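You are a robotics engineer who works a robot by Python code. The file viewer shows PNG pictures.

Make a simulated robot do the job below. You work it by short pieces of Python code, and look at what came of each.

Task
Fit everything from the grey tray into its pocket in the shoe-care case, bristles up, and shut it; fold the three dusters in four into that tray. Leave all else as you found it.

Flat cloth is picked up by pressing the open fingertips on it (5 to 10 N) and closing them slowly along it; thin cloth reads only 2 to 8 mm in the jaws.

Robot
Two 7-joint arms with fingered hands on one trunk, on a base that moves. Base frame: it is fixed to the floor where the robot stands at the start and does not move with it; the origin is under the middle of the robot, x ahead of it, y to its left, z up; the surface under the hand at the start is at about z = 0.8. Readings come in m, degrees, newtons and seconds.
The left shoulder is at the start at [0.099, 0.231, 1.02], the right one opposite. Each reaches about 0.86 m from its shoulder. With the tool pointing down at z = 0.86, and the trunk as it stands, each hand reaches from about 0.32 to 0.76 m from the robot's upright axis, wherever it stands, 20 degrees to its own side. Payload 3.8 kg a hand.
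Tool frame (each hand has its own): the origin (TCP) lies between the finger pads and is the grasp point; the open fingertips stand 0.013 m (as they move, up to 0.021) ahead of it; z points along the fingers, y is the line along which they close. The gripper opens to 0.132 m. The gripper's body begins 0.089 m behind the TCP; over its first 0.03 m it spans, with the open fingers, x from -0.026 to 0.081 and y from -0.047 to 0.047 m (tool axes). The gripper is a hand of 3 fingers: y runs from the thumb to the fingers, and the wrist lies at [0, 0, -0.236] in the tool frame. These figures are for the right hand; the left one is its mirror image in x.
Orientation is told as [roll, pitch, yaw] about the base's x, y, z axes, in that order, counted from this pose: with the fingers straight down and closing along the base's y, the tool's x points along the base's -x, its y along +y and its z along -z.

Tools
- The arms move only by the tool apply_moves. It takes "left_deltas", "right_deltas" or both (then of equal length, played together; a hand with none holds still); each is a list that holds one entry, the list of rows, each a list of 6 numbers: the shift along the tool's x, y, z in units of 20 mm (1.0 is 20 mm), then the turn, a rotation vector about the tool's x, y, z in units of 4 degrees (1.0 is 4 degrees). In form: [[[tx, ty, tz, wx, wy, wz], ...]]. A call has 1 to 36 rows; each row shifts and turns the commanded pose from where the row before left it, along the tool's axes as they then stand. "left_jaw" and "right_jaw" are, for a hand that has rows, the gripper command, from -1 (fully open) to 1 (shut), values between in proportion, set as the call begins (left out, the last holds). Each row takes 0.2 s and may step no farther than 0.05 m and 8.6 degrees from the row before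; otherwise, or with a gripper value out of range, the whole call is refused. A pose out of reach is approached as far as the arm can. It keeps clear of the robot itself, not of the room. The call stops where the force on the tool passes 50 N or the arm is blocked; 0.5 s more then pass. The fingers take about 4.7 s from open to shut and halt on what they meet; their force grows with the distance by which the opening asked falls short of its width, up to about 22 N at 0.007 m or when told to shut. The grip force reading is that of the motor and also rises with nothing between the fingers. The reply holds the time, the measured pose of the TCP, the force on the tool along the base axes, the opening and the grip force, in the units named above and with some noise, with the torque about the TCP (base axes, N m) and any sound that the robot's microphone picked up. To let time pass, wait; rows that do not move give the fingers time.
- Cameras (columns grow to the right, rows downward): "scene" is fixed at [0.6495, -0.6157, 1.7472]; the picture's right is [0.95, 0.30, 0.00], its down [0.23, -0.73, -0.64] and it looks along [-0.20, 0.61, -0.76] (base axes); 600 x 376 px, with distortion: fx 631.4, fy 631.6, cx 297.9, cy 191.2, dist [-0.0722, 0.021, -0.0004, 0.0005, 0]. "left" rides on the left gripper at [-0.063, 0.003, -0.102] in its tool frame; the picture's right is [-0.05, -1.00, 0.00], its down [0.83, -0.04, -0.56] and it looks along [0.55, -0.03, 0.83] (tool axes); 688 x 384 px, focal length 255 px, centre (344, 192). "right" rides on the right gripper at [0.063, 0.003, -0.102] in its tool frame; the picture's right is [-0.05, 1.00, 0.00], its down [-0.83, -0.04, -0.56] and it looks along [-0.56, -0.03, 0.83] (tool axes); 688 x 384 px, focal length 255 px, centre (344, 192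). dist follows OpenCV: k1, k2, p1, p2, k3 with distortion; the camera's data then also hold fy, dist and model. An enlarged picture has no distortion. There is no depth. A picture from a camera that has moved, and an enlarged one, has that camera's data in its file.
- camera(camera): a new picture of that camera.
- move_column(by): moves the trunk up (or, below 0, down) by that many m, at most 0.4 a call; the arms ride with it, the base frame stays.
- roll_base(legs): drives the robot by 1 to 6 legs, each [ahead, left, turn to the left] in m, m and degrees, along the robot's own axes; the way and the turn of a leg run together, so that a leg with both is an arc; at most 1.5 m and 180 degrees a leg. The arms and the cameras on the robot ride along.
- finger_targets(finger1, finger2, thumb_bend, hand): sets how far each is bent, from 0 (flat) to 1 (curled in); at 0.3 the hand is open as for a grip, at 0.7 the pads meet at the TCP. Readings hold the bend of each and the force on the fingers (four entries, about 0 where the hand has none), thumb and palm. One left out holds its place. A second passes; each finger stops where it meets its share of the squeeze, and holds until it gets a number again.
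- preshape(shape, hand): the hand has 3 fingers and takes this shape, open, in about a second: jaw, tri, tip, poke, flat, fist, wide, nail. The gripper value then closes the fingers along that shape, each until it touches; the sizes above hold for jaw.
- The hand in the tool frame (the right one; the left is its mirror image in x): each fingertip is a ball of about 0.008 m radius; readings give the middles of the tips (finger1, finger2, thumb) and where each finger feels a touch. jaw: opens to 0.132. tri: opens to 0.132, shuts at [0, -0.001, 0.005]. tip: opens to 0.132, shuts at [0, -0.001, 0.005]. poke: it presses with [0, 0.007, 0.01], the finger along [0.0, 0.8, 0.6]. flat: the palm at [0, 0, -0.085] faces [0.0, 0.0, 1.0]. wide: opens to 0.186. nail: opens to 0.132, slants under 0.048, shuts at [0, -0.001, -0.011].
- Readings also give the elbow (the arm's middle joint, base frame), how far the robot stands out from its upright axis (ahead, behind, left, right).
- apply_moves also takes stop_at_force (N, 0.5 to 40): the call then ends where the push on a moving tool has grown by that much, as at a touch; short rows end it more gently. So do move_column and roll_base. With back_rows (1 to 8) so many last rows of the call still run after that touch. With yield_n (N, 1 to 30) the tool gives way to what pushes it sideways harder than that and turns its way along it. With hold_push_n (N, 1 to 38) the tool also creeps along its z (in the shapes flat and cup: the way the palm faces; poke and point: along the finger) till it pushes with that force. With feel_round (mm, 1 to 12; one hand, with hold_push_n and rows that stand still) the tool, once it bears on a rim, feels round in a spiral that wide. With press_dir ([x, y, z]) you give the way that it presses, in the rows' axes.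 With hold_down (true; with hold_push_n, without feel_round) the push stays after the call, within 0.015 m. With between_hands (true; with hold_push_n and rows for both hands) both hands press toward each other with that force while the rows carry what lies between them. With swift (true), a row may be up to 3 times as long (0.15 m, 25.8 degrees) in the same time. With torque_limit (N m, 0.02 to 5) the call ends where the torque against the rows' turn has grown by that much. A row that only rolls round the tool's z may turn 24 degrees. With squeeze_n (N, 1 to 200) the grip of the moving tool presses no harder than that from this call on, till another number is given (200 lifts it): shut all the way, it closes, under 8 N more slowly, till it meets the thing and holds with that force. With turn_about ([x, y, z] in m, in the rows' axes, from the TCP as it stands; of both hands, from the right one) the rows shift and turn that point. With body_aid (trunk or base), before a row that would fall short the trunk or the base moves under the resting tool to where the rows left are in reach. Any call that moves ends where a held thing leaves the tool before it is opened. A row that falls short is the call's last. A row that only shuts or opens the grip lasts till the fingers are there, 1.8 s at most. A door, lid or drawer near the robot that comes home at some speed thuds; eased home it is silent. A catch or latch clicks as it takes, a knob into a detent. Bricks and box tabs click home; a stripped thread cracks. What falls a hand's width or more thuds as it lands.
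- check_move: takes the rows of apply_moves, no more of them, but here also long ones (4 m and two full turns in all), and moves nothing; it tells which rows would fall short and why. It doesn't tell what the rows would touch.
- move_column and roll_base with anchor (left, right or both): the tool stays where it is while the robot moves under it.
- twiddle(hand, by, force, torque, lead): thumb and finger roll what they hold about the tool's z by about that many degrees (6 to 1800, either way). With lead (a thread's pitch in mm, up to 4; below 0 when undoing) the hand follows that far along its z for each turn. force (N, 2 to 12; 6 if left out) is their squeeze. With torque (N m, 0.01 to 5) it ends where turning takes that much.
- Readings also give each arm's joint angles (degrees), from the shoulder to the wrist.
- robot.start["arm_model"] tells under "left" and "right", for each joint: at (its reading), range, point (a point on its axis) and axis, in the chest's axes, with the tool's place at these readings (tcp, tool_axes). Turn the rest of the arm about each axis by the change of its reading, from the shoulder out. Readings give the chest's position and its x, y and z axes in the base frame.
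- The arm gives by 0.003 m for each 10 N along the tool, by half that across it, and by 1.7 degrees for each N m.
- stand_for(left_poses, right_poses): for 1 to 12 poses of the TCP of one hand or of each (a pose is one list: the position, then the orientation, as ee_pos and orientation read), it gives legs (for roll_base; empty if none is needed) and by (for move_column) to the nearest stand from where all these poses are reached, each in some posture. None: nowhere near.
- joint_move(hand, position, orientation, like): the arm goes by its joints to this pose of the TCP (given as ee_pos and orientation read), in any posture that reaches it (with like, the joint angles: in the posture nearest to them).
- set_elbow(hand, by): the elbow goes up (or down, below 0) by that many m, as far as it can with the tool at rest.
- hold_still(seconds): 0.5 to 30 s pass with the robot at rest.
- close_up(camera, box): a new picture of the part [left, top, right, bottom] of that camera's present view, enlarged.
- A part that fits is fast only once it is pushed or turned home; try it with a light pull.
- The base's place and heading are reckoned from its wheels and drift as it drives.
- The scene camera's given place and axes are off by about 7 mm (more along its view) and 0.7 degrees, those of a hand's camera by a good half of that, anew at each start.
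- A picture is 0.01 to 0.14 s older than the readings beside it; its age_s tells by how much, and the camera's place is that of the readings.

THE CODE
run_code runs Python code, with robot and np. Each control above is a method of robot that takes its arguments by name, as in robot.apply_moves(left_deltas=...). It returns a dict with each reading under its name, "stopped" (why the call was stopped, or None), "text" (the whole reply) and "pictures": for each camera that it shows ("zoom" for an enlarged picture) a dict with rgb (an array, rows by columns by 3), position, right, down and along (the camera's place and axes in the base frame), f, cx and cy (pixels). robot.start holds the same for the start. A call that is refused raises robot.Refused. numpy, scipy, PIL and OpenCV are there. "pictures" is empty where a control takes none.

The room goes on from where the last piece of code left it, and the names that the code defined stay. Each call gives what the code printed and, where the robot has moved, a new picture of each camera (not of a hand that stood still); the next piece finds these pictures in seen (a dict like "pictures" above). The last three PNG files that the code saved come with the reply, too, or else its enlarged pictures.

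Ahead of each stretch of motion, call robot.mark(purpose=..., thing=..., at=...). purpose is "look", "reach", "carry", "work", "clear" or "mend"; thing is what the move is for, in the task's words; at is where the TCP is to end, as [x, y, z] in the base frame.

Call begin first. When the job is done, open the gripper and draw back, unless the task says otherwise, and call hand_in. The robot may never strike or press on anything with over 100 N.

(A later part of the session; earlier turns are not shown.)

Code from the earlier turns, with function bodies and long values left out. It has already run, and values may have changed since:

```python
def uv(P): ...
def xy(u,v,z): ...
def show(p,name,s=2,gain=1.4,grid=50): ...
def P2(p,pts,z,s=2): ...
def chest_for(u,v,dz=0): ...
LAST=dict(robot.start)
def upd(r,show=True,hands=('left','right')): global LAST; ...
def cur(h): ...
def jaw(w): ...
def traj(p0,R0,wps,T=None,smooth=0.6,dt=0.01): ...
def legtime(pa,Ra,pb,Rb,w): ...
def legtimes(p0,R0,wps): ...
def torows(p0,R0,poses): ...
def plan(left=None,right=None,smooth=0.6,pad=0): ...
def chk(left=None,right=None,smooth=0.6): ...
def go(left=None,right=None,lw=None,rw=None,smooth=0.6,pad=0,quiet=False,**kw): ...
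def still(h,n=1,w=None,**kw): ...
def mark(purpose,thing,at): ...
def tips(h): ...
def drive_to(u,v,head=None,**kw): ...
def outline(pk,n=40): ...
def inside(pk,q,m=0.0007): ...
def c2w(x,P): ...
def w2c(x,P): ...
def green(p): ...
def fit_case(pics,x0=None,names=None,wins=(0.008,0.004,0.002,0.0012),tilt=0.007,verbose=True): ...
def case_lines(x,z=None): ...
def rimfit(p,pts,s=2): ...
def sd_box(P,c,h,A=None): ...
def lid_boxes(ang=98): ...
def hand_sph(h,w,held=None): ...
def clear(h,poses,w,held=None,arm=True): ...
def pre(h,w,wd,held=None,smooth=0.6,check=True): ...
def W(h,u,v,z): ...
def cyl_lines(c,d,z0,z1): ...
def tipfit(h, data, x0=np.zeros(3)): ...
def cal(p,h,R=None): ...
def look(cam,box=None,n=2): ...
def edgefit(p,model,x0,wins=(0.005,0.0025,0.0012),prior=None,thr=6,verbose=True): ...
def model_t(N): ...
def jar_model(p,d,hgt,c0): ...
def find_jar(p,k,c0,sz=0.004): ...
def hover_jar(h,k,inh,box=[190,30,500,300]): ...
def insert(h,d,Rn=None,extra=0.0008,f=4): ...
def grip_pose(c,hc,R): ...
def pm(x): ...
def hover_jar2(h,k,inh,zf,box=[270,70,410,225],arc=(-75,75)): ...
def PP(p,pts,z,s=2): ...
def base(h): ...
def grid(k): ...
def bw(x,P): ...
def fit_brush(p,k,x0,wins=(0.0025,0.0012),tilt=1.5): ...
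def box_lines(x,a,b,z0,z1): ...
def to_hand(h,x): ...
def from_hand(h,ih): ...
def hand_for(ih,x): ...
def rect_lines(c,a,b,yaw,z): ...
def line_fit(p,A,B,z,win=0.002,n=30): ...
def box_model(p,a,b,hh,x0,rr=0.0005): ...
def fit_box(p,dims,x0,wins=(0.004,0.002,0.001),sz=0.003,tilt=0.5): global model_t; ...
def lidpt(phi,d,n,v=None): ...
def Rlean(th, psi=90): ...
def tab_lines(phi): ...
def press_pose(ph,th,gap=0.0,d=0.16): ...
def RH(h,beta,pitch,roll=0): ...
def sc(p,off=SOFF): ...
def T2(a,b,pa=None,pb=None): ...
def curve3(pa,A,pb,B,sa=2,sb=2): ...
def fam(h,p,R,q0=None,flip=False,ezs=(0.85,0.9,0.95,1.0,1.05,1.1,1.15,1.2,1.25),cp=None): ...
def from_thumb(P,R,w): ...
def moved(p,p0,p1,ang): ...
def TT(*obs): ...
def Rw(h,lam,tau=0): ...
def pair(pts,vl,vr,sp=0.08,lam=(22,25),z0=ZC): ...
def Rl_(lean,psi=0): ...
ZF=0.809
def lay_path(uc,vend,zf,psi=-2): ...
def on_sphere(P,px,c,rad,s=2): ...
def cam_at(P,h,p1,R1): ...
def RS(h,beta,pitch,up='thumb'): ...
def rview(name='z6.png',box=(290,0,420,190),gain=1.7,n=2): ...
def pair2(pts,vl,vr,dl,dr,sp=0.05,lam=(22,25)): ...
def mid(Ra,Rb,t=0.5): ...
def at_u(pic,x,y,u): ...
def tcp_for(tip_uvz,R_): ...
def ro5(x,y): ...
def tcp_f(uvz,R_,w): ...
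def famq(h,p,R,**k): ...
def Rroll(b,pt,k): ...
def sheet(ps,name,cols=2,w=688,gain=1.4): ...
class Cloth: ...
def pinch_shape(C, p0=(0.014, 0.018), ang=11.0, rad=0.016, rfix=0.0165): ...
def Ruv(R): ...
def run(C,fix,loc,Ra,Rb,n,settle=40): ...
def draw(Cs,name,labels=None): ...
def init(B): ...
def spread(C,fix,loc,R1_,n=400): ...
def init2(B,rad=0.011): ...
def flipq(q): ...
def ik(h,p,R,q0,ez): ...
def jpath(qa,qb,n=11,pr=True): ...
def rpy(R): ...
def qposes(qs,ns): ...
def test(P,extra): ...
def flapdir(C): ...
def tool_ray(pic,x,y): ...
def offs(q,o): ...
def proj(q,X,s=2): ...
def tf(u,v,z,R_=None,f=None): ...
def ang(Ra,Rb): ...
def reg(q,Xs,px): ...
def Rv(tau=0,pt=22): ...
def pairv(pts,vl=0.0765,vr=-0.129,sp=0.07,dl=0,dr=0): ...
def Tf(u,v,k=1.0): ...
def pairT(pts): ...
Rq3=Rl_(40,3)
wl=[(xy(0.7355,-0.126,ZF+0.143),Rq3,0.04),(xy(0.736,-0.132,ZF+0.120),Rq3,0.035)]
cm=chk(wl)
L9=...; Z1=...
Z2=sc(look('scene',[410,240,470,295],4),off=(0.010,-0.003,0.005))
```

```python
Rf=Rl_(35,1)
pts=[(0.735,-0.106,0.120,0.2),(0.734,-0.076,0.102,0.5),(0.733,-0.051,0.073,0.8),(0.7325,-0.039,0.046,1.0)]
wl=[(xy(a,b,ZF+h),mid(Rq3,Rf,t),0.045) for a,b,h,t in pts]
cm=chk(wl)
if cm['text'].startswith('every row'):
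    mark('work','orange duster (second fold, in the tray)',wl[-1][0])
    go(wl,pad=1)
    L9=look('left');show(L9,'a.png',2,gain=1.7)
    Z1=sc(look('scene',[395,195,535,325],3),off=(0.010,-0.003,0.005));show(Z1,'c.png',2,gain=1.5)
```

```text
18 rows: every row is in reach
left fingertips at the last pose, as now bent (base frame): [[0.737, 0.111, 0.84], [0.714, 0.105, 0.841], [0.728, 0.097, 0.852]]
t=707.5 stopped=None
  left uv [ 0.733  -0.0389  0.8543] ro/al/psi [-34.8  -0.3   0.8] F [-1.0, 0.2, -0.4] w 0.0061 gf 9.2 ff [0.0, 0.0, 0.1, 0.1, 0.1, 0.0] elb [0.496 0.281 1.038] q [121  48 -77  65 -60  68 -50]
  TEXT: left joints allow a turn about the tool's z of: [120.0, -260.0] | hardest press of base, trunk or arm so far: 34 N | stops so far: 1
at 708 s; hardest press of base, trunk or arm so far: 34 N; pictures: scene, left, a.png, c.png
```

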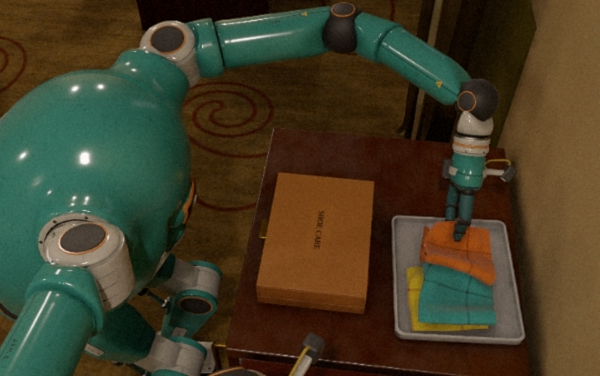

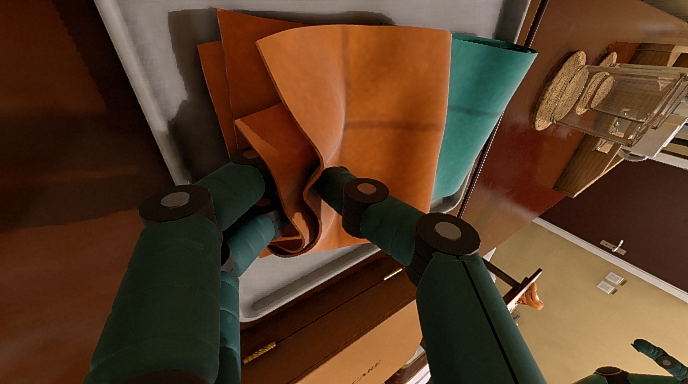

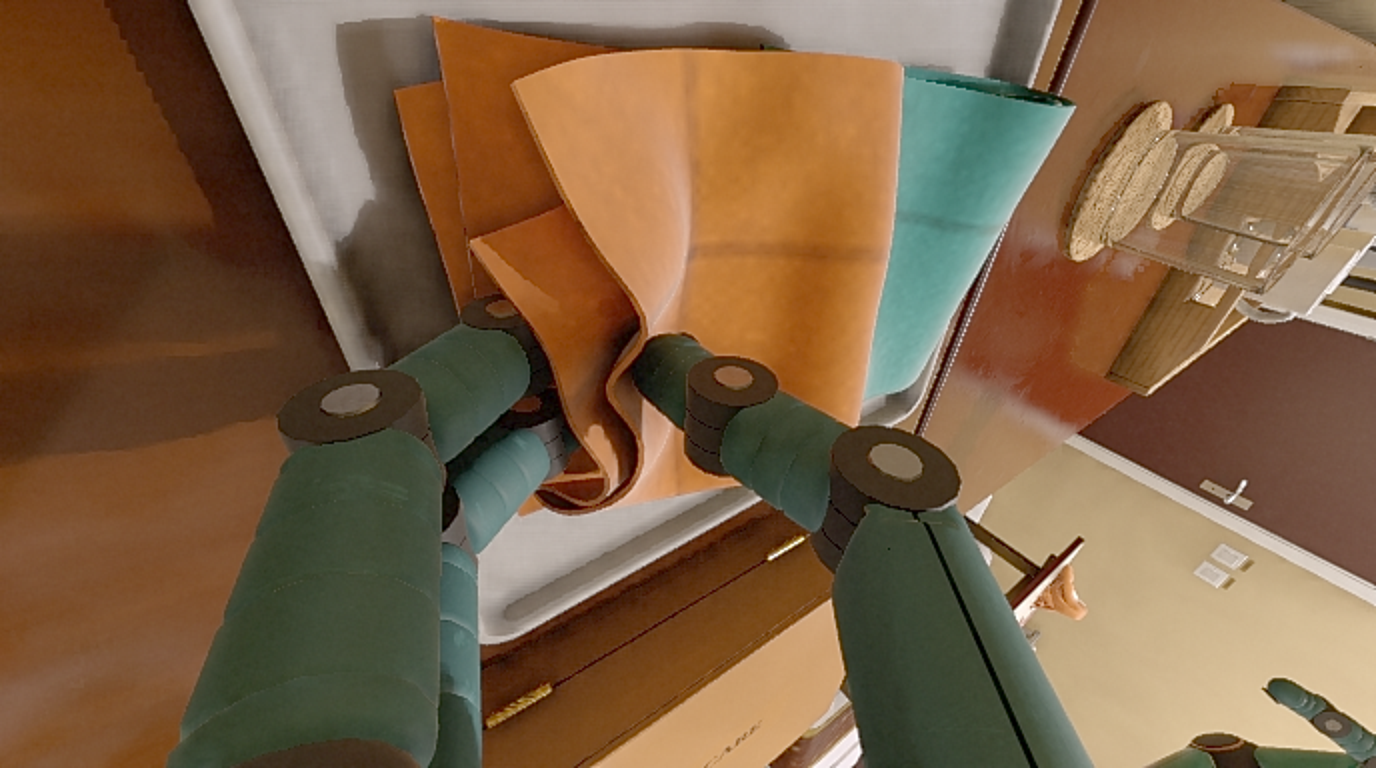

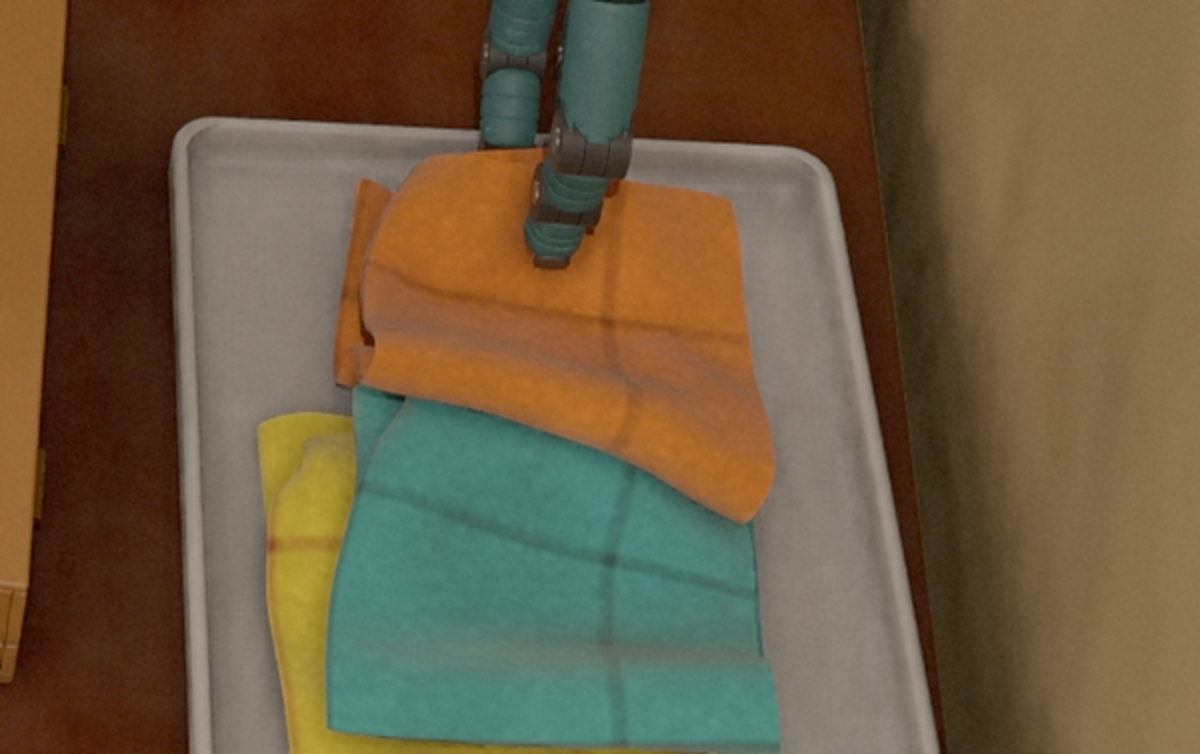

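```python
p,R=cur('left')
print('bottom',P2(L9,[(395,91)],0.811),'second',P2(L9,[(433,15)],0.814))
print('top corner',TT((L9,513,85),(Z1,730,198)))
for z in (0.84,0.85,0.86): print('third',z,P2(L9,[(470,240)],z))
print('top stripe far',TT((L9,690,51),(Z1,748,338)))
print('top cross',TT((L9,694,248),(Z1,609,321)))
print('fold far',TT((L9,903,65),(Z1,772,480)))
print('fold stripe',TT((L9,890,252),(Z1,628,440)))
print('fold near',P2(Z1,[(362,380)],0.85))
```

```text
bottom [[0.7866 0.0022 0.811 ]] second [[ 0.799  -0.0063  0.814 ]]
top corner (array([ 0.7911, -0.0104,  0.8421]), [0.001, 0.001], array([-0.0584,  0.0298, -0.0055]))
third 0.84 [[ 0.7661 -0.0002  0.84  ]]
third 0.85 [[0.7693 0.002  0.85  ]]
third 0.86 [[0.7725 0.0042 0.86  ]]
top stripe far (array([ 0.7971, -0.0536,  0.8282]), [0.0007, 0.0007], array([-0.0637,  0.0022,  0.0306]))
top cross (array([ 0.7547, -0.0553,  0.8318]), [0.0, 0.0], array([-0.0213, -0.0009,  0.0281]))
fold far (array([ 0.7975, -0.1124,  0.8393]), [0.0008, 0.0008], array([-0.0633, -0.0524,  0.0551]))
fold stripe (array([ 0.7528, -0.1113,  0.8511]), [0.0011, 0.0011], array([-0.0187, -0.0578,  0.0443]))
fold near [[ 0.6763 -0.0996  0.85  ]]
at 708 s; hardest press of base, trunk or arm so far: 34 N; pictures: none, as the robot has not moved
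```

```python
p0,R0=base('left');a=uv(p0)
w0=[(xy(a[0]+0.005,a[1]-0.001,a[2]-0.002),R0,0.02)]
wl=[(xy(a[0]+0.006,a[1]+0.024,a[2]-0.001),R0,0.035),(xy(a[0]+0.006,a[1]+0.048,a[2]+0.006),R0,0.04),(xy(a[0]+0.002,a[1]+0.07,a[2]+0.045),R0,0.08),(xy(a[0]-0.025,a[1]+0.075,a[2]+0.11),R0,0.10)]
cm=chk(w0+wl)
if cm['text'].startswith('every row'):
    mark('work','orange duster (second fold, in the tray)',w0[-1][0])
    go(w0,smooth=0.1)
    mark('clear','orange duster',wl[-1][0])
    still('left',1,w=0.018)
    go(wl,smooth=0.4)
    L9=look('left');show(L9,'a.png',2,gain=1.6)
    Z1=sc(look('scene',[385,205,535,350],4),off=(0.010,-0.003,0.005));show(Z1,'c.png',2,gain=1.5)
```

```text
18 rows: every row is in reach
left fingertips at the last pose, as now bent (base frame): [[0.699, 0.181, 0.949], [0.676, 0.174, 0.951], [0.69, 0.166, 0.962]]
t=708.2 stopped=None
  left uv [ 0.738  -0.0396  0.8531] ro/al/psi [-34.8  -0.3   0.8] F [-1.1, 0.3, -0.5] w 0.0061 gf 8.9 ff [0.0, 0.1, 0.0, 0.1, 0.0, 0.1] elb [0.497 0.276 1.036] q [121  47 -76  63 -59  68 -51]
  TEXT: left joints allow a turn about the tool's z of: [120.0, -260.0] | hardest press of base, trunk or arm so far: 34 N | stops so far: 1
t=709.2 stopped=None
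  left uv [ 0.7376 -0.0397  0.853 ] ro/al/psi [-34.8  -0.3   0.8] F [-1.1, 0.3, -0.5] w 0.0172 gf 0.1 ff [0.0, 0.0, 0.0, 0.0, 0.1, 0.1] elb [0.497 0.276 1.036] q [121  47 -76  63 -59  68 -51]
  TEXT: left joints allow a turn about the tool's z of: [120.0, -260.0] | hardest press of base, trunk or arm so far: 34 N | stops so far: 1
t=712.6 stopped=None
  left uv [0.7085 0.0364 0.9643] ro/al/psi [-34.9  -0.3   0.8] F [-1.0, 0.2, -0.7] w 0.0172 gf 0.1 ff [0.0, 0.0, 0.1, 0.0, 0.1, 0.0] elb [0.465 0.335 1.089] q [127  60 -73  71 -55  79 -49]
  TEXT: left joints allow a turn about the tool's z of: [130.0, -250.0] | hardest press of base, trunk or arm so far: 34 N | stops so far: 1
at 713 s; hardest press of base, trunk or arm so far: 34 N; pictures: scene, left, a.png, c.png
```

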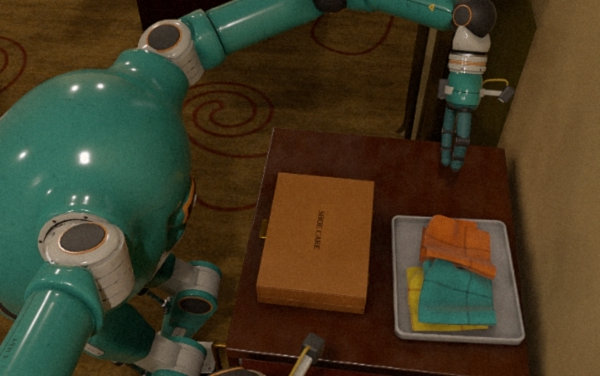

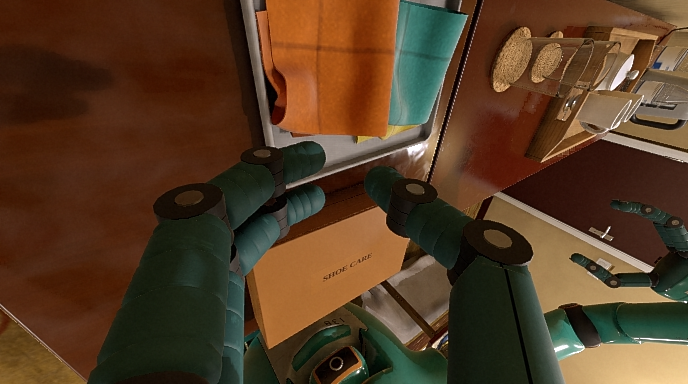

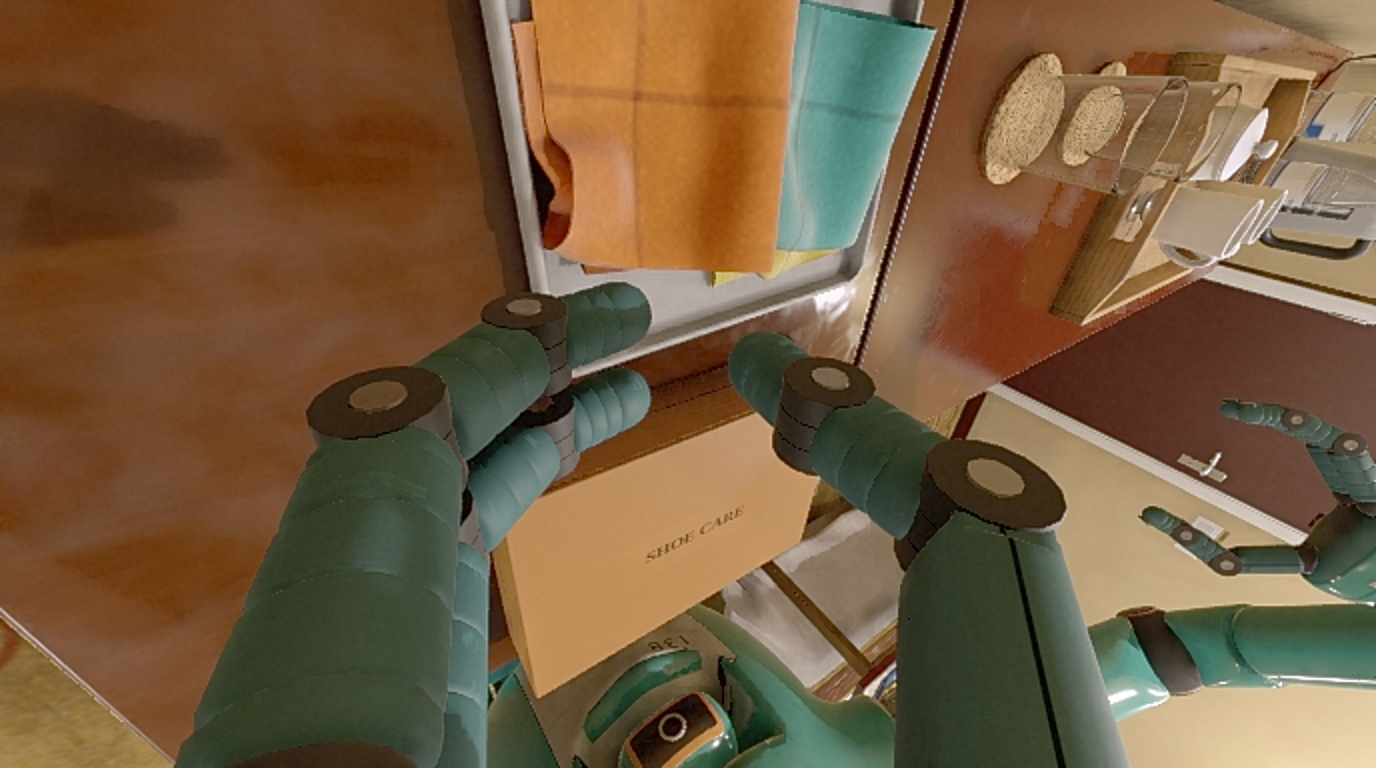

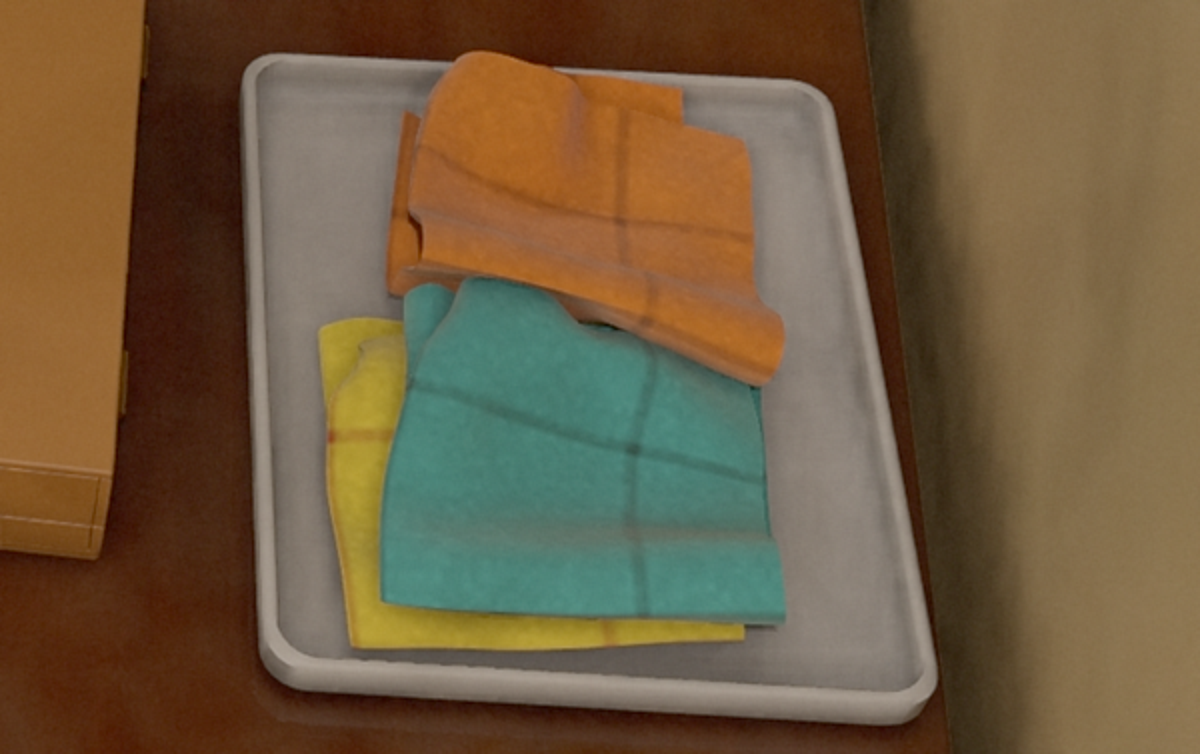

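```python
p,R=cur('left')
print('third corner',TT((L9,513,24),(Z1,682,88)))
print('top stripe at edge',TT((L9,543,87),(Z1,625,106)))
print('top cross',TT((L9,636,95),(Z1,622,219)))
print('fold stripe',TT((L9,788,103),(Z1,648,322)))
print('fold near',TT((L9,773,270),(Z1,412,268)))
print('top near end',TT((L9,548,248),(Z1,470,54)))
print('top near stripe',TT((L9,640,267),(Z1,418,145)))
print('low near end',TT((L9,585,272),(Z1,405,113)))
for z in (0.82,0.83): print('top corner',z,P2(Z1,[(746,138),(752,240),(785,330),(762,386)],z).round(4).tolist())
Z2=sc(look('scene',[412,208,502,290],4),off=(0.010,-0.003,0.005));show(Z2,'c.png',2,gain=1.6)
Z3=look('left',[240,0,430,150],4);show(Z3,'a.png',2,gain=1.7)
```

```text
third corner (array([0.7767, 0.0191, 0.823 ]), [0.0006, 0.0006], array([-0.0672,  0.0661,  0.1266]))
top stripe at edge (array([0.7567, 0.0093, 0.8215]), [0.0001, 0.0001], array([-0.0471,  0.0591,  0.1332]))
top cross (array([ 0.7546, -0.0364,  0.8154]), [0.0005, 0.0005], array([-0.0442,  0.0251,  0.1644]))
fold stripe (array([ 0.7545, -0.1006,  0.8466]), [0.0001, 0.0001], array([-0.0434, -0.0454,  0.1754]))
fold near (array([ 0.6757, -0.0968,  0.8575]), [0.0007, 0.0007], array([ 0.0352, -0.0478,  0.1634]))
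top near end (array([0.6984, 0.0172, 0.8336]), [0.0015, 0.0015], array([0.0111, 0.0591, 0.1181]))
top near stripe (array([ 0.6811, -0.0278,  0.8345]), [0.0003, 0.0003], array([0.029 , 0.0219, 0.1428]))
low near end (array([ 0.6783, -0.0042,  0.8218]), [0.0001, 0.0001], array([0.0315, 0.0485, 0.1397]))
top corner 0.82 [[0.7996, 0.0015, 0.82], [0.7987, -0.0432, 0.82], [0.8073, -0.0796, 0.82], [0.7979, -0.1033, 0.82]]
top corner 0.83 [[0.7968, -0.0063, 0.83], [0.7959, -0.0505, 0.83], [0.8044, -0.0865, 0.83], [0.7951, -0.11, 0.83]]
at 713 s; hardest press of base, trunk or arm so far: 34 N; pictures: c.png, a.png
```

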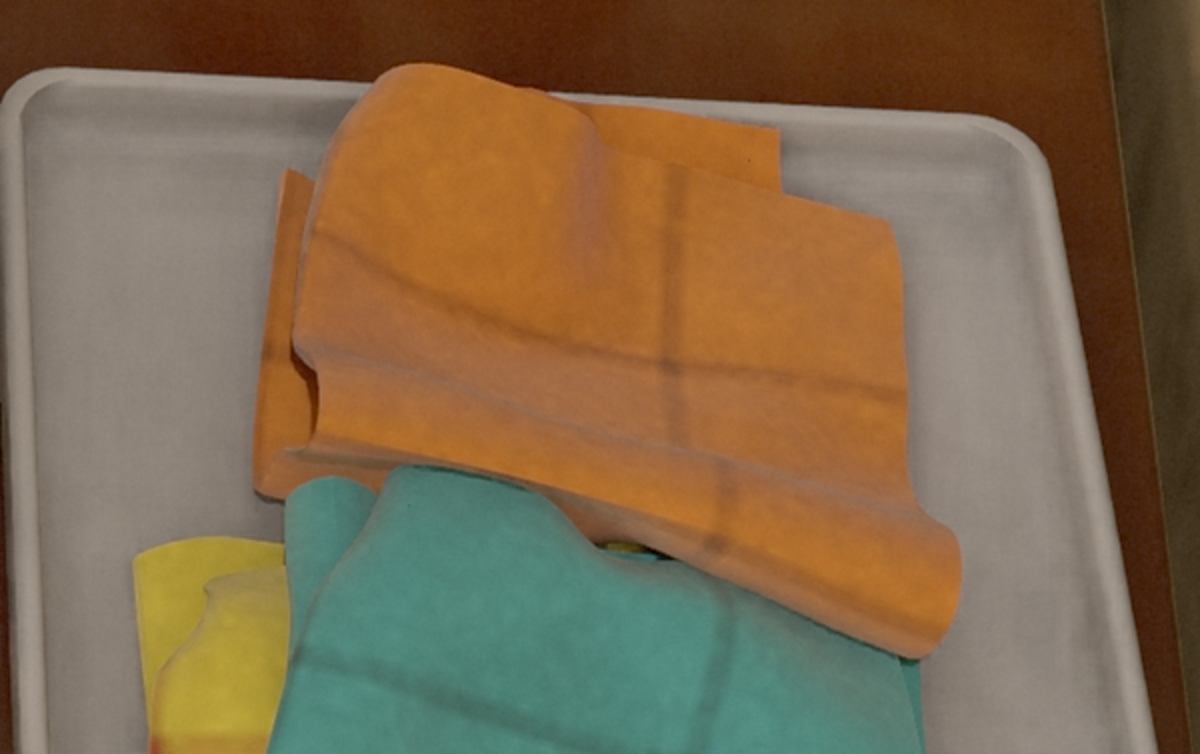

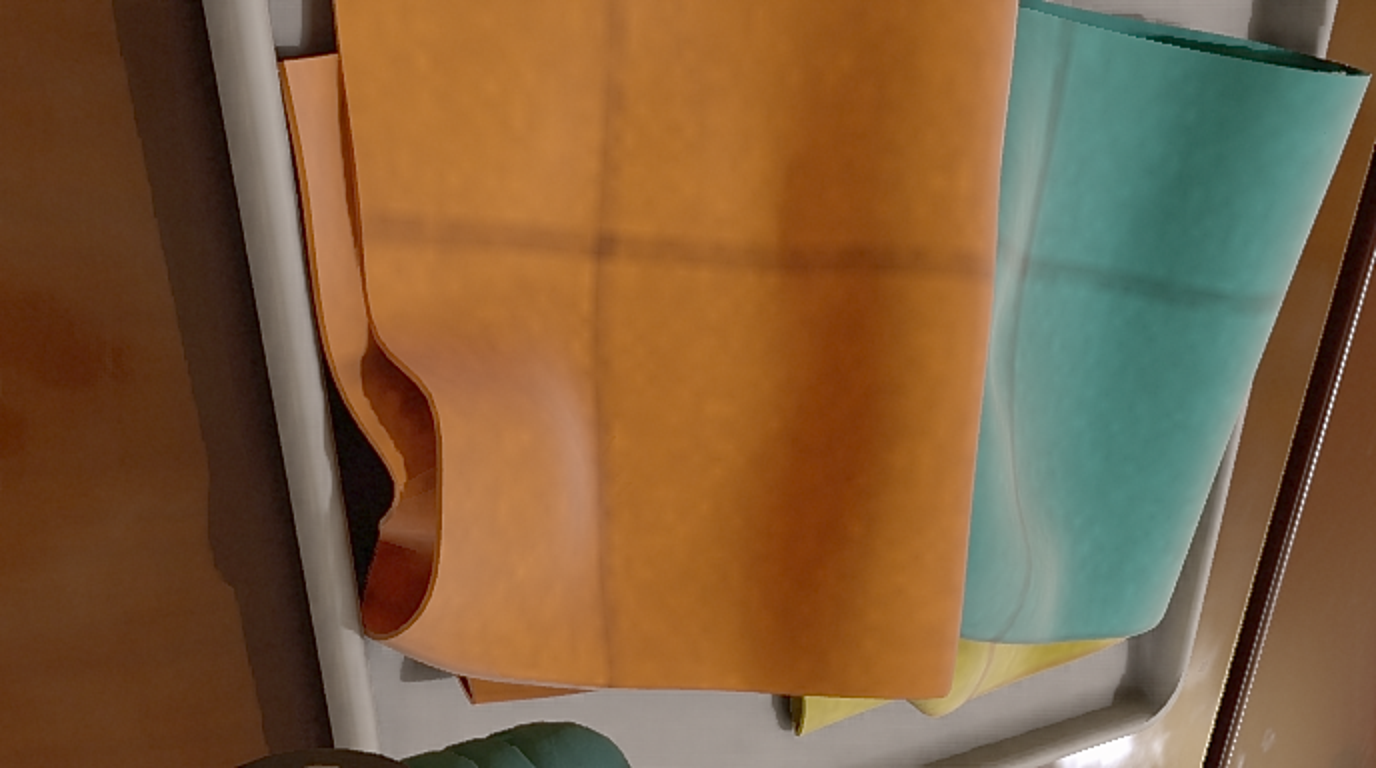

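```python
Rn=Rw('left',20,4);p0,R0=base('left')
ft_=np.array(LAST['left_fingertips']);print(ft_)
w=[uv(Rn@t) for t in ft_];print(np.round(w,4))
fo=ft_[int(np.argmax([a[1] for a in w[:2]]))]
def tn(u,v,z): return xy(u,v,z)-Rn@fo
print(famq('left',tn(0.768,0.012,0.82),Rn),famq('left',tn(0.777,0.001,0.82),Rn))
a=uv(p0);b=uv(tn(0.768,0.011,0.845))
wl=[(xy(0.735,0.02,0.91),mid(R0,Rn,0.7),0.08,36),(tn(0.768,0.011,0.845),Rn,0.05,30)]
cm=chk(wl+[(tn(0.768,0.012,0.818),Rn,0.03),(tn(0.777,0.001,0.82),Rn,0.03)])
S_=hand_sph('left',0.017);Wd=np.array([uv(tn(0.777,0.001,0.82)+Rn@s[:3]) for s in S_]);print('max u',(Wd[:,0]+S_[:,3]).max())
```

```text
[[-0.0117  0.0173  0.0049]
 [ 0.0118  0.0173  0.0048]
 [ 0.0001 -0.0186  0.0039]]
[[ 0.0172 -0.0127 -0.0018]
 [ 0.0167  0.0094 -0.0097]
 [-0.0188 -0.0012 -0.0024]]
    [ 107   23  -16   46 -124  108 -148] [0.5  0.18 0.95]
    [ 115   35  -54   47  -87   93 -143] [0.51 0.22 1.  ]
    [ 126   39  -85   47  -60   81 -146] [0.5  0.23 1.05]
    [ 138   36 -120   47  -28   72 -157] [0.5 0.2 1.1]
    [ 145   29 -147   46    0   69 -168] [0.49 0.17 1.12]
     [ 109   16    0   39 -143  110 -154] [0.5  0.15 0.96]
    [ 116   30  -50   39  -92   95 -146] [0.51 0.2  1.  ]
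    [ 127   35  -88   40  -58   82 -149] [0.51 0.2  1.05]
    [ 139   30 -131   39  -16   73 -161] [0.5  0.17 1.1 ]

25 rows: every row is in reach
left fingertips at the last pose, as now bent (base frame): [[0.768, 0.119, 0.828], [0.764, 0.141, 0.82], [0.732, 0.124, 0.827]]
max u 0.8218080219224095
at 713 s; hardest press of base, trunk or arm so far: 34 N; pictures: scene
```

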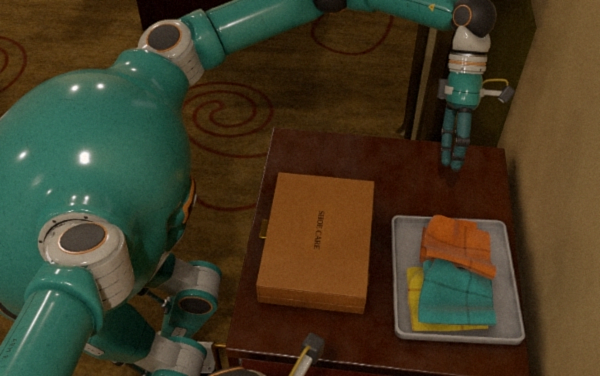

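```python
import inspect
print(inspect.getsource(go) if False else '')
p,R=cur('left'); print(uv(p), base('left') if False else '')
z=look('scene',[385,205,535,350],4)
try:
    sc(z,off=(0.010,-0.003,0.005))
except Exception as e:
    print('err',e)
print(wl)
```

```text
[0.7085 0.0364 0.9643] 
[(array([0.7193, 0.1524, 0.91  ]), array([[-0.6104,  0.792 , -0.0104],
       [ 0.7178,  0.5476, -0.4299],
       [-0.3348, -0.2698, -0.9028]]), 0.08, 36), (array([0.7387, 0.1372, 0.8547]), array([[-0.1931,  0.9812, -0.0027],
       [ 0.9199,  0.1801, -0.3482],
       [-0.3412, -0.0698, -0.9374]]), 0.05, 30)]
at 713 s; hardest press of base, trunk or arm so far: 34 N; pictures: 1673_zoom.png, 1674_zoom.png, 1675_zoom.png
```

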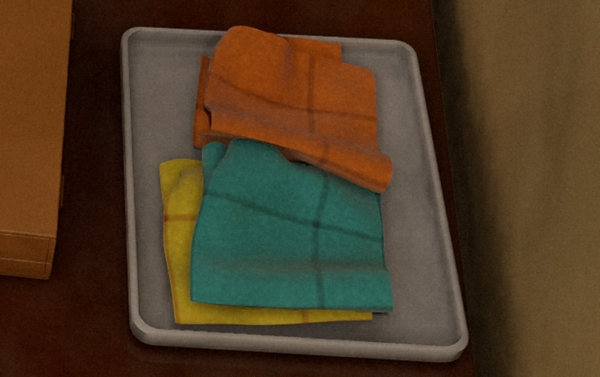

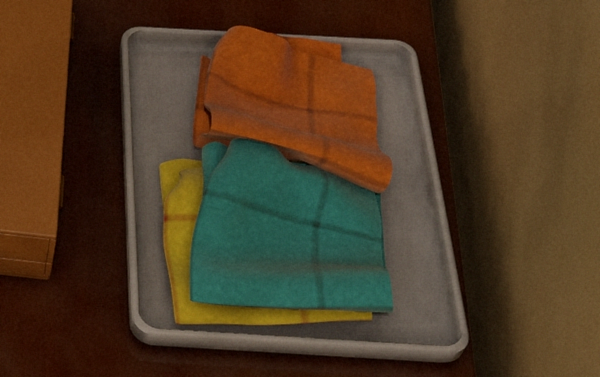

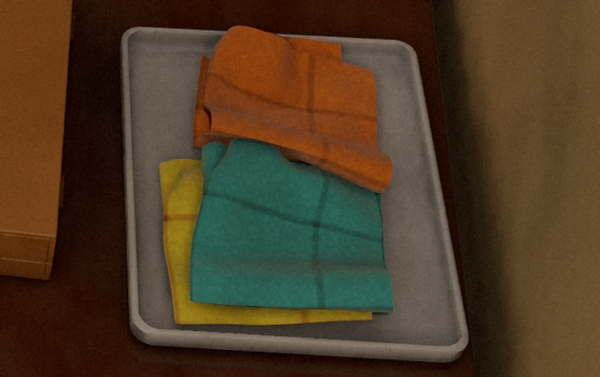

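```python
pl=look('left',None,4) if False else None
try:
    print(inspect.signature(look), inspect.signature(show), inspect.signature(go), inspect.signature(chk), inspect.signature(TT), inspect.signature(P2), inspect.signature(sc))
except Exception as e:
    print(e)
r=robot.camera(camera='left')
pic=r['pictures']['left']
show(pic,'l_now',2,gain=1.5)
```

```text
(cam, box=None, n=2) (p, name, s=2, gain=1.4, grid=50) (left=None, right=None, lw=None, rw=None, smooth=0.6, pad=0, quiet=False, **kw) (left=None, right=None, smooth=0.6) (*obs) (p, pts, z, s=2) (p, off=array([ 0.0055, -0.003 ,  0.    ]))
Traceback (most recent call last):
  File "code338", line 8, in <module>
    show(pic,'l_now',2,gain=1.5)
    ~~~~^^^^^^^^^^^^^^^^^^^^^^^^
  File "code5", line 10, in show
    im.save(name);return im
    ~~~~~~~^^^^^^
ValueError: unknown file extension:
at 713 s; hardest press of base, trunk or arm so far: 34 N; pictures: none, as the robot has not moved
```

```python
show(pic,'l_now.png',2,gain=1.5)
print(pic['position'],pic['along'])
```

```text
[0.7399 0.2351 1.0467] [-0.4439 -0.5966 -0.6686]
at 713 s; hardest press of base, trunk or arm so far: 34 N; pictures: l_now.png
```

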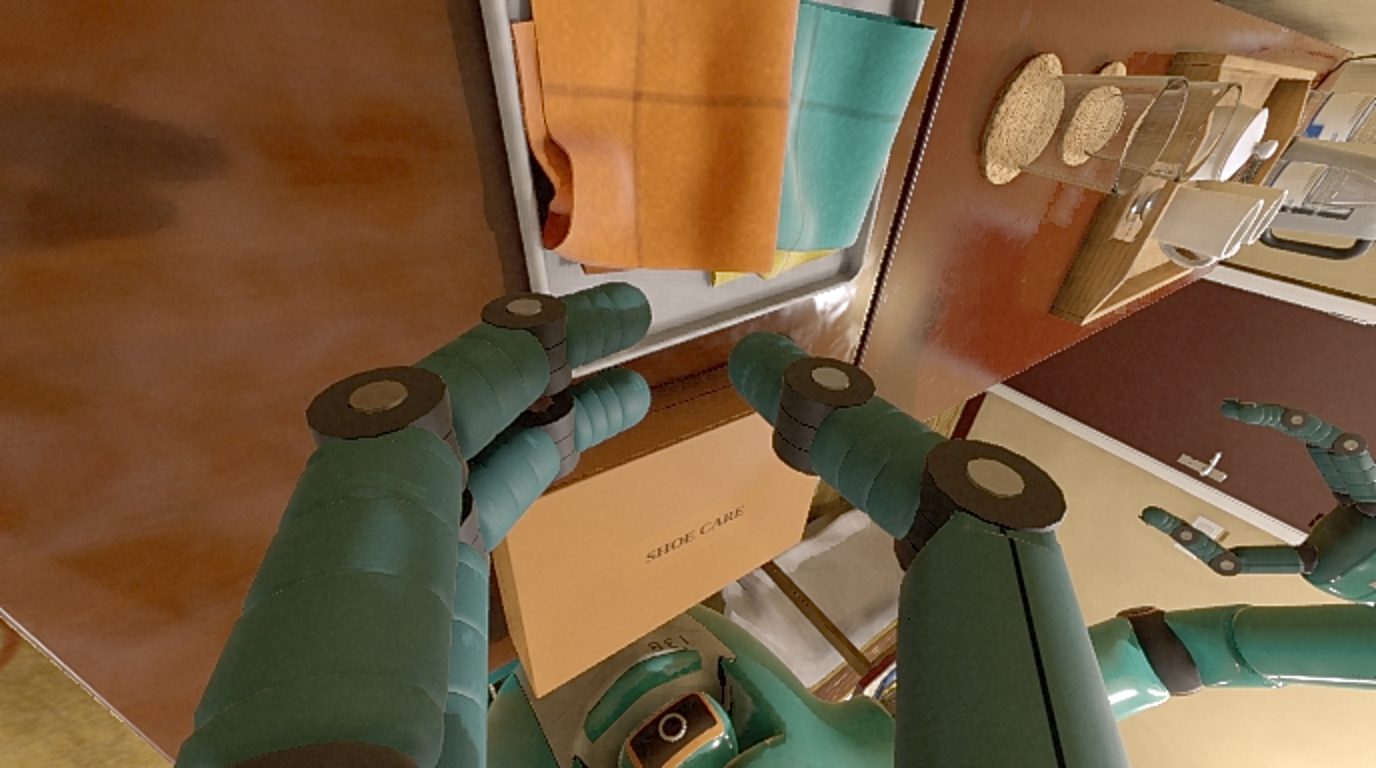

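```python
mark('mend','orange duster',tn(0.768,0.011,0.845))
r=go(wl)
p,R=cur('left'); print(uv(p)); print(tips('left'))
```

```text
t=716.6 stopped=None
  left uv [0.7517 0.0015 0.8541] ro/al/psi [ -4.3 -20.1 -88.6] F [-0.9, 0.0, -0.9] w 0.0172 gf 0.2 ff [0.0, 0.1, 0.0, 0.0, 0.0, 0.0] elb [0.506 0.225 1.043] q [ 124   38  -73   45  -70   88 -145]
  TEXT: left joints allow a turn about the tool's z of: [30.0, -330.0] | hardest press of base, trunk or arm so far: 34 N | stops so far: 1
[0.7517 0.0015 0.8541]
[[0.7583 0.1278 0.8523]
 [0.7538 0.1495 0.8443]
 [0.7208 0.1326 0.8517]]
at 717 s; hardest press of base, trunk or arm so far: 34 N; pictures: scene, left
```

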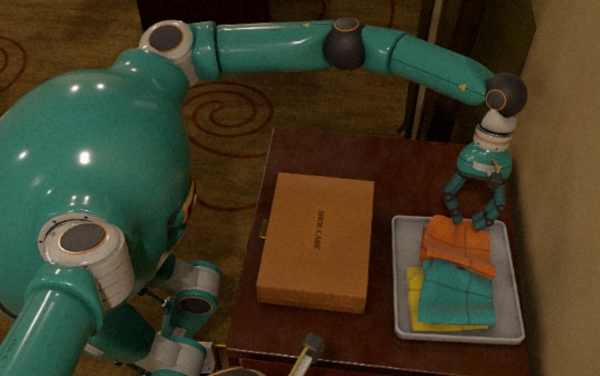

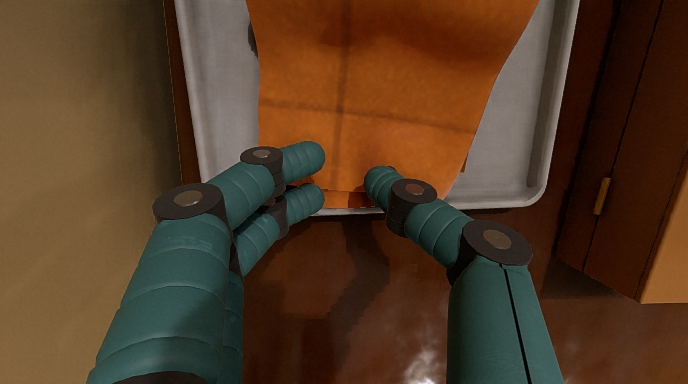

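```python
z1=look('left',[250,130,470,250],4)
show(z1,'z1.png',2,gain=1.4)
z2=look('scene',[405,185,525,275],4)
show(z2,'z2.png',2,gain=1.6)
print([uv(t) for t in tips('left')])
pl=seen['left']
for zz in (0.815,0.823):
    print(zz, [uv(x) if len(np.shape(x))==1 else x for x in np.atleast_2d(P2(pl,[(2*340,2*206),(2*340,2*192),(2*300,2*208),(2*340,2*214)],zz))] if P2(pl,[(2*340,2*206)],zz) is not None else '')
```

```text
[array([ 0.7689, -0.0112,  0.8523]), array([0.7684, 0.0109, 0.8443]), array([0.7329, 0.0003, 0.8517])]
0.815 [array([ 0.7416, -0.1112,  0.815 ]), array([ 0.7403, -0.1204,  0.815 ]), array([ 0.7669, -0.114 ,  0.815 ]), array([ 0.7423, -0.1059,  0.815 ])]
0.823 [array([ 0.7418, -0.1137,  0.823 ]), array([ 0.7406, -0.1224,  0.823 ]), array([ 0.7659, -0.1163,  0.823 ]), array([ 0.7426, -0.1086,  0.823 ])]
at 717 s; hardest press of base, trunk or arm so far: 34 N; pictures: z1.png, z2.png
```

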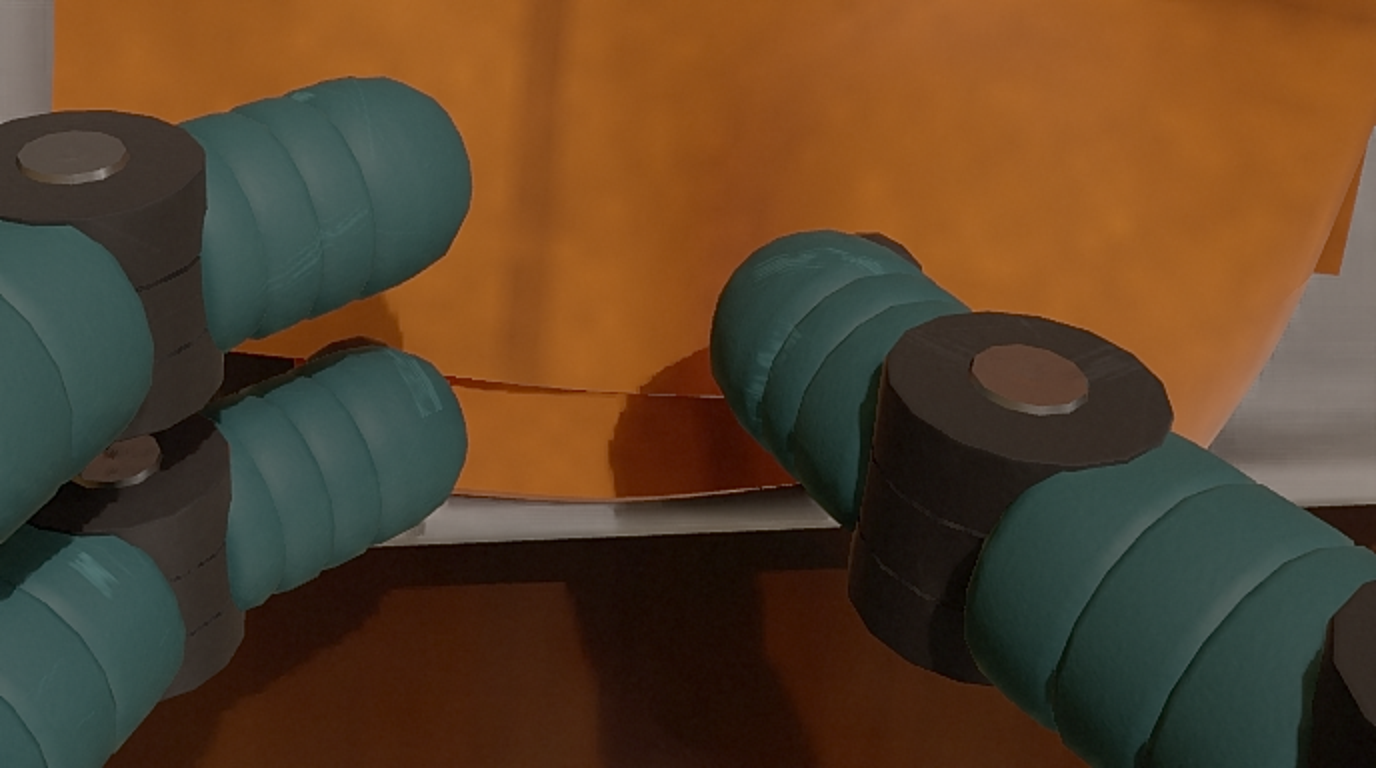

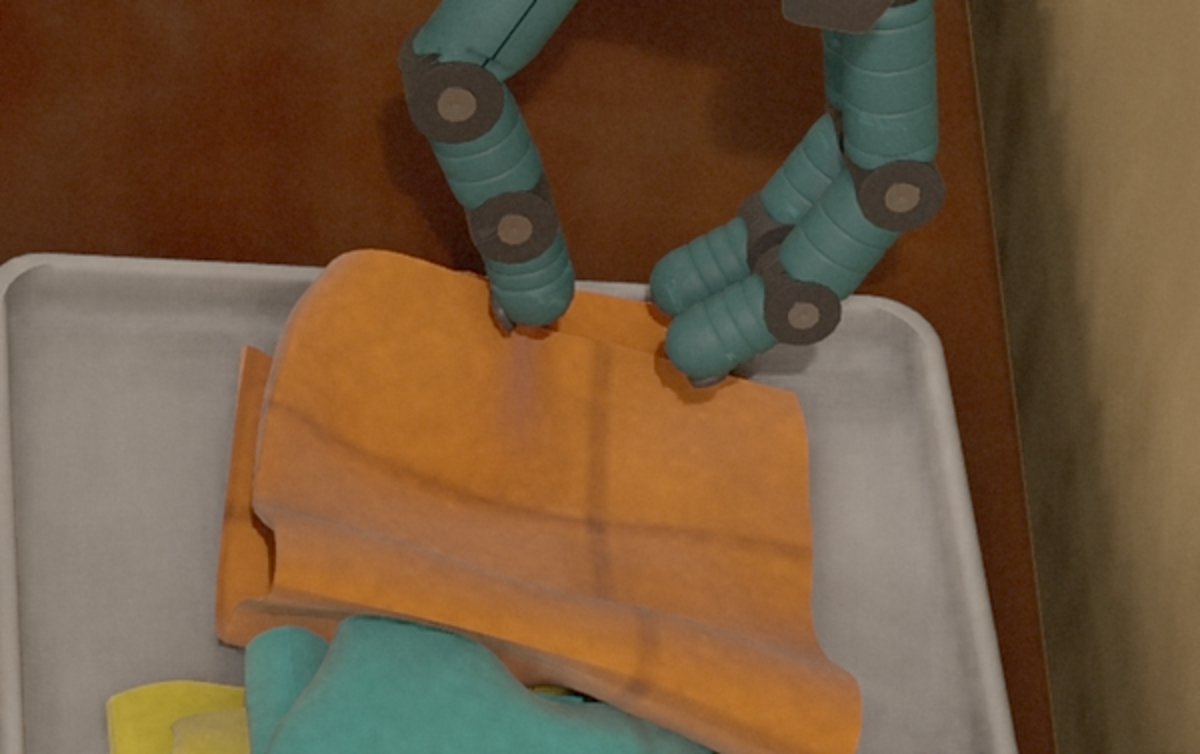

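```python
pl=seen['left']
for zz in (0.815,0.823,0.83):
    print(zz, np.round(P2(z1,[(500,497),(500,384),(700,398),(700,494),(500,543),(240,352)],zz),4).tolist())
for zz in (0.815,0.823,0.83):
    print('scene',zz, np.round(P2(z2,[(620,297),(610,343),(800,392),(570,325),(620,284),(370,250),(247,346)],zz),4).tolist())
import itertools
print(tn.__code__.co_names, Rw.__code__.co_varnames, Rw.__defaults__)
```

```text
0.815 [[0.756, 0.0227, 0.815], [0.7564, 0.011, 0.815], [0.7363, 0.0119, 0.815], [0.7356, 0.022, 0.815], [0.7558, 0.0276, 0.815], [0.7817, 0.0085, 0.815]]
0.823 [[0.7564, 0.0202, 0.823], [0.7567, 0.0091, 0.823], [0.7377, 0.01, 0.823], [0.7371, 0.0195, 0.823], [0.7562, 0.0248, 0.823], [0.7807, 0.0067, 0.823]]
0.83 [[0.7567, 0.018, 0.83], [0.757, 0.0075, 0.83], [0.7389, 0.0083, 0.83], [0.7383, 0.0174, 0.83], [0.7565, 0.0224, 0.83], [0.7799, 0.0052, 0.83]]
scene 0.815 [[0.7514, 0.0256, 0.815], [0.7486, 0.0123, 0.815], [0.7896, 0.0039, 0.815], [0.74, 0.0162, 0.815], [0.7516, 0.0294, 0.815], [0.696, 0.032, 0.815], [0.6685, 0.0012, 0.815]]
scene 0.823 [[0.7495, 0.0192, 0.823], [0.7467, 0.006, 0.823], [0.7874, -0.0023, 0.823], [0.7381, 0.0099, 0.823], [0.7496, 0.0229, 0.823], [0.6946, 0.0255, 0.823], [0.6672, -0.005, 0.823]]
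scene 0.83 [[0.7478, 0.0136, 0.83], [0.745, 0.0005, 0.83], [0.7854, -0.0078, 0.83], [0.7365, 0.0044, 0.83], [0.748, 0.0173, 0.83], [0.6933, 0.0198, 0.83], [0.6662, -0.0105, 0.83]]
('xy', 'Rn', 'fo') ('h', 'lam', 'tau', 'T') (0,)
at 717 s; hardest press of base, trunk or arm so far: 34 N; pictures: none, as the robot has not moved
```

```python
mark('mend','orange duster',tn(0.768,0.0125,0.819))
r=go([(tn(0.768,0.0125,0.817),Rn,0.02)],stop_at_force=1.5)
p,R=cur('left'); print(uv(p)); print([uv(t) for t in tips('left')])
z1=look('left',[250,130,470,250],4)
show(z1,'z1.png',2,gain=1.4)
z2=look('scene',[405,185,525,275],4)
show(z2,'z2.png',2,gain=1.6)
```

```text
t=719.0 stopped=stopped in row 10 (left hand): the force on the tool changed by as much as was asked; the commanded pose now lies on the row's line, as far along as the tool got
  left uv [0.7511 0.0032 0.8307] ro/al/psi [ -4.3 -20.1 -88.6] F [-0.6, 0.0, 0.1] w 0.0173 gf 0.0 ff [0.1, 0.0, 0.0, 0.0, 0.1, 0.1] elb [0.507 0.229 1.031] q [ 121   38  -73   47  -71   86 -145]
  TEXT: left joints allow a turn about the tool's z of: [30.0, -330.0] | hardest press of base, trunk or arm so far: 34 N | stops so far: 1 | stopped in row 10 (left hand): the force on the tool changed by as much as was asked; the commanded pose now lies on the row's line, as far along as the tool got
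[0.7511 0.0032 0.8307]
[array([ 0.7683, -0.0095,  0.8289]), array([0.7678, 0.0126, 0.8209]), array([0.7323, 0.0019, 0.8283])]
at 719 s; hardest press of base, trunk or arm so far: 34 N; pictures: scene, left, z1.png, z2.png
```

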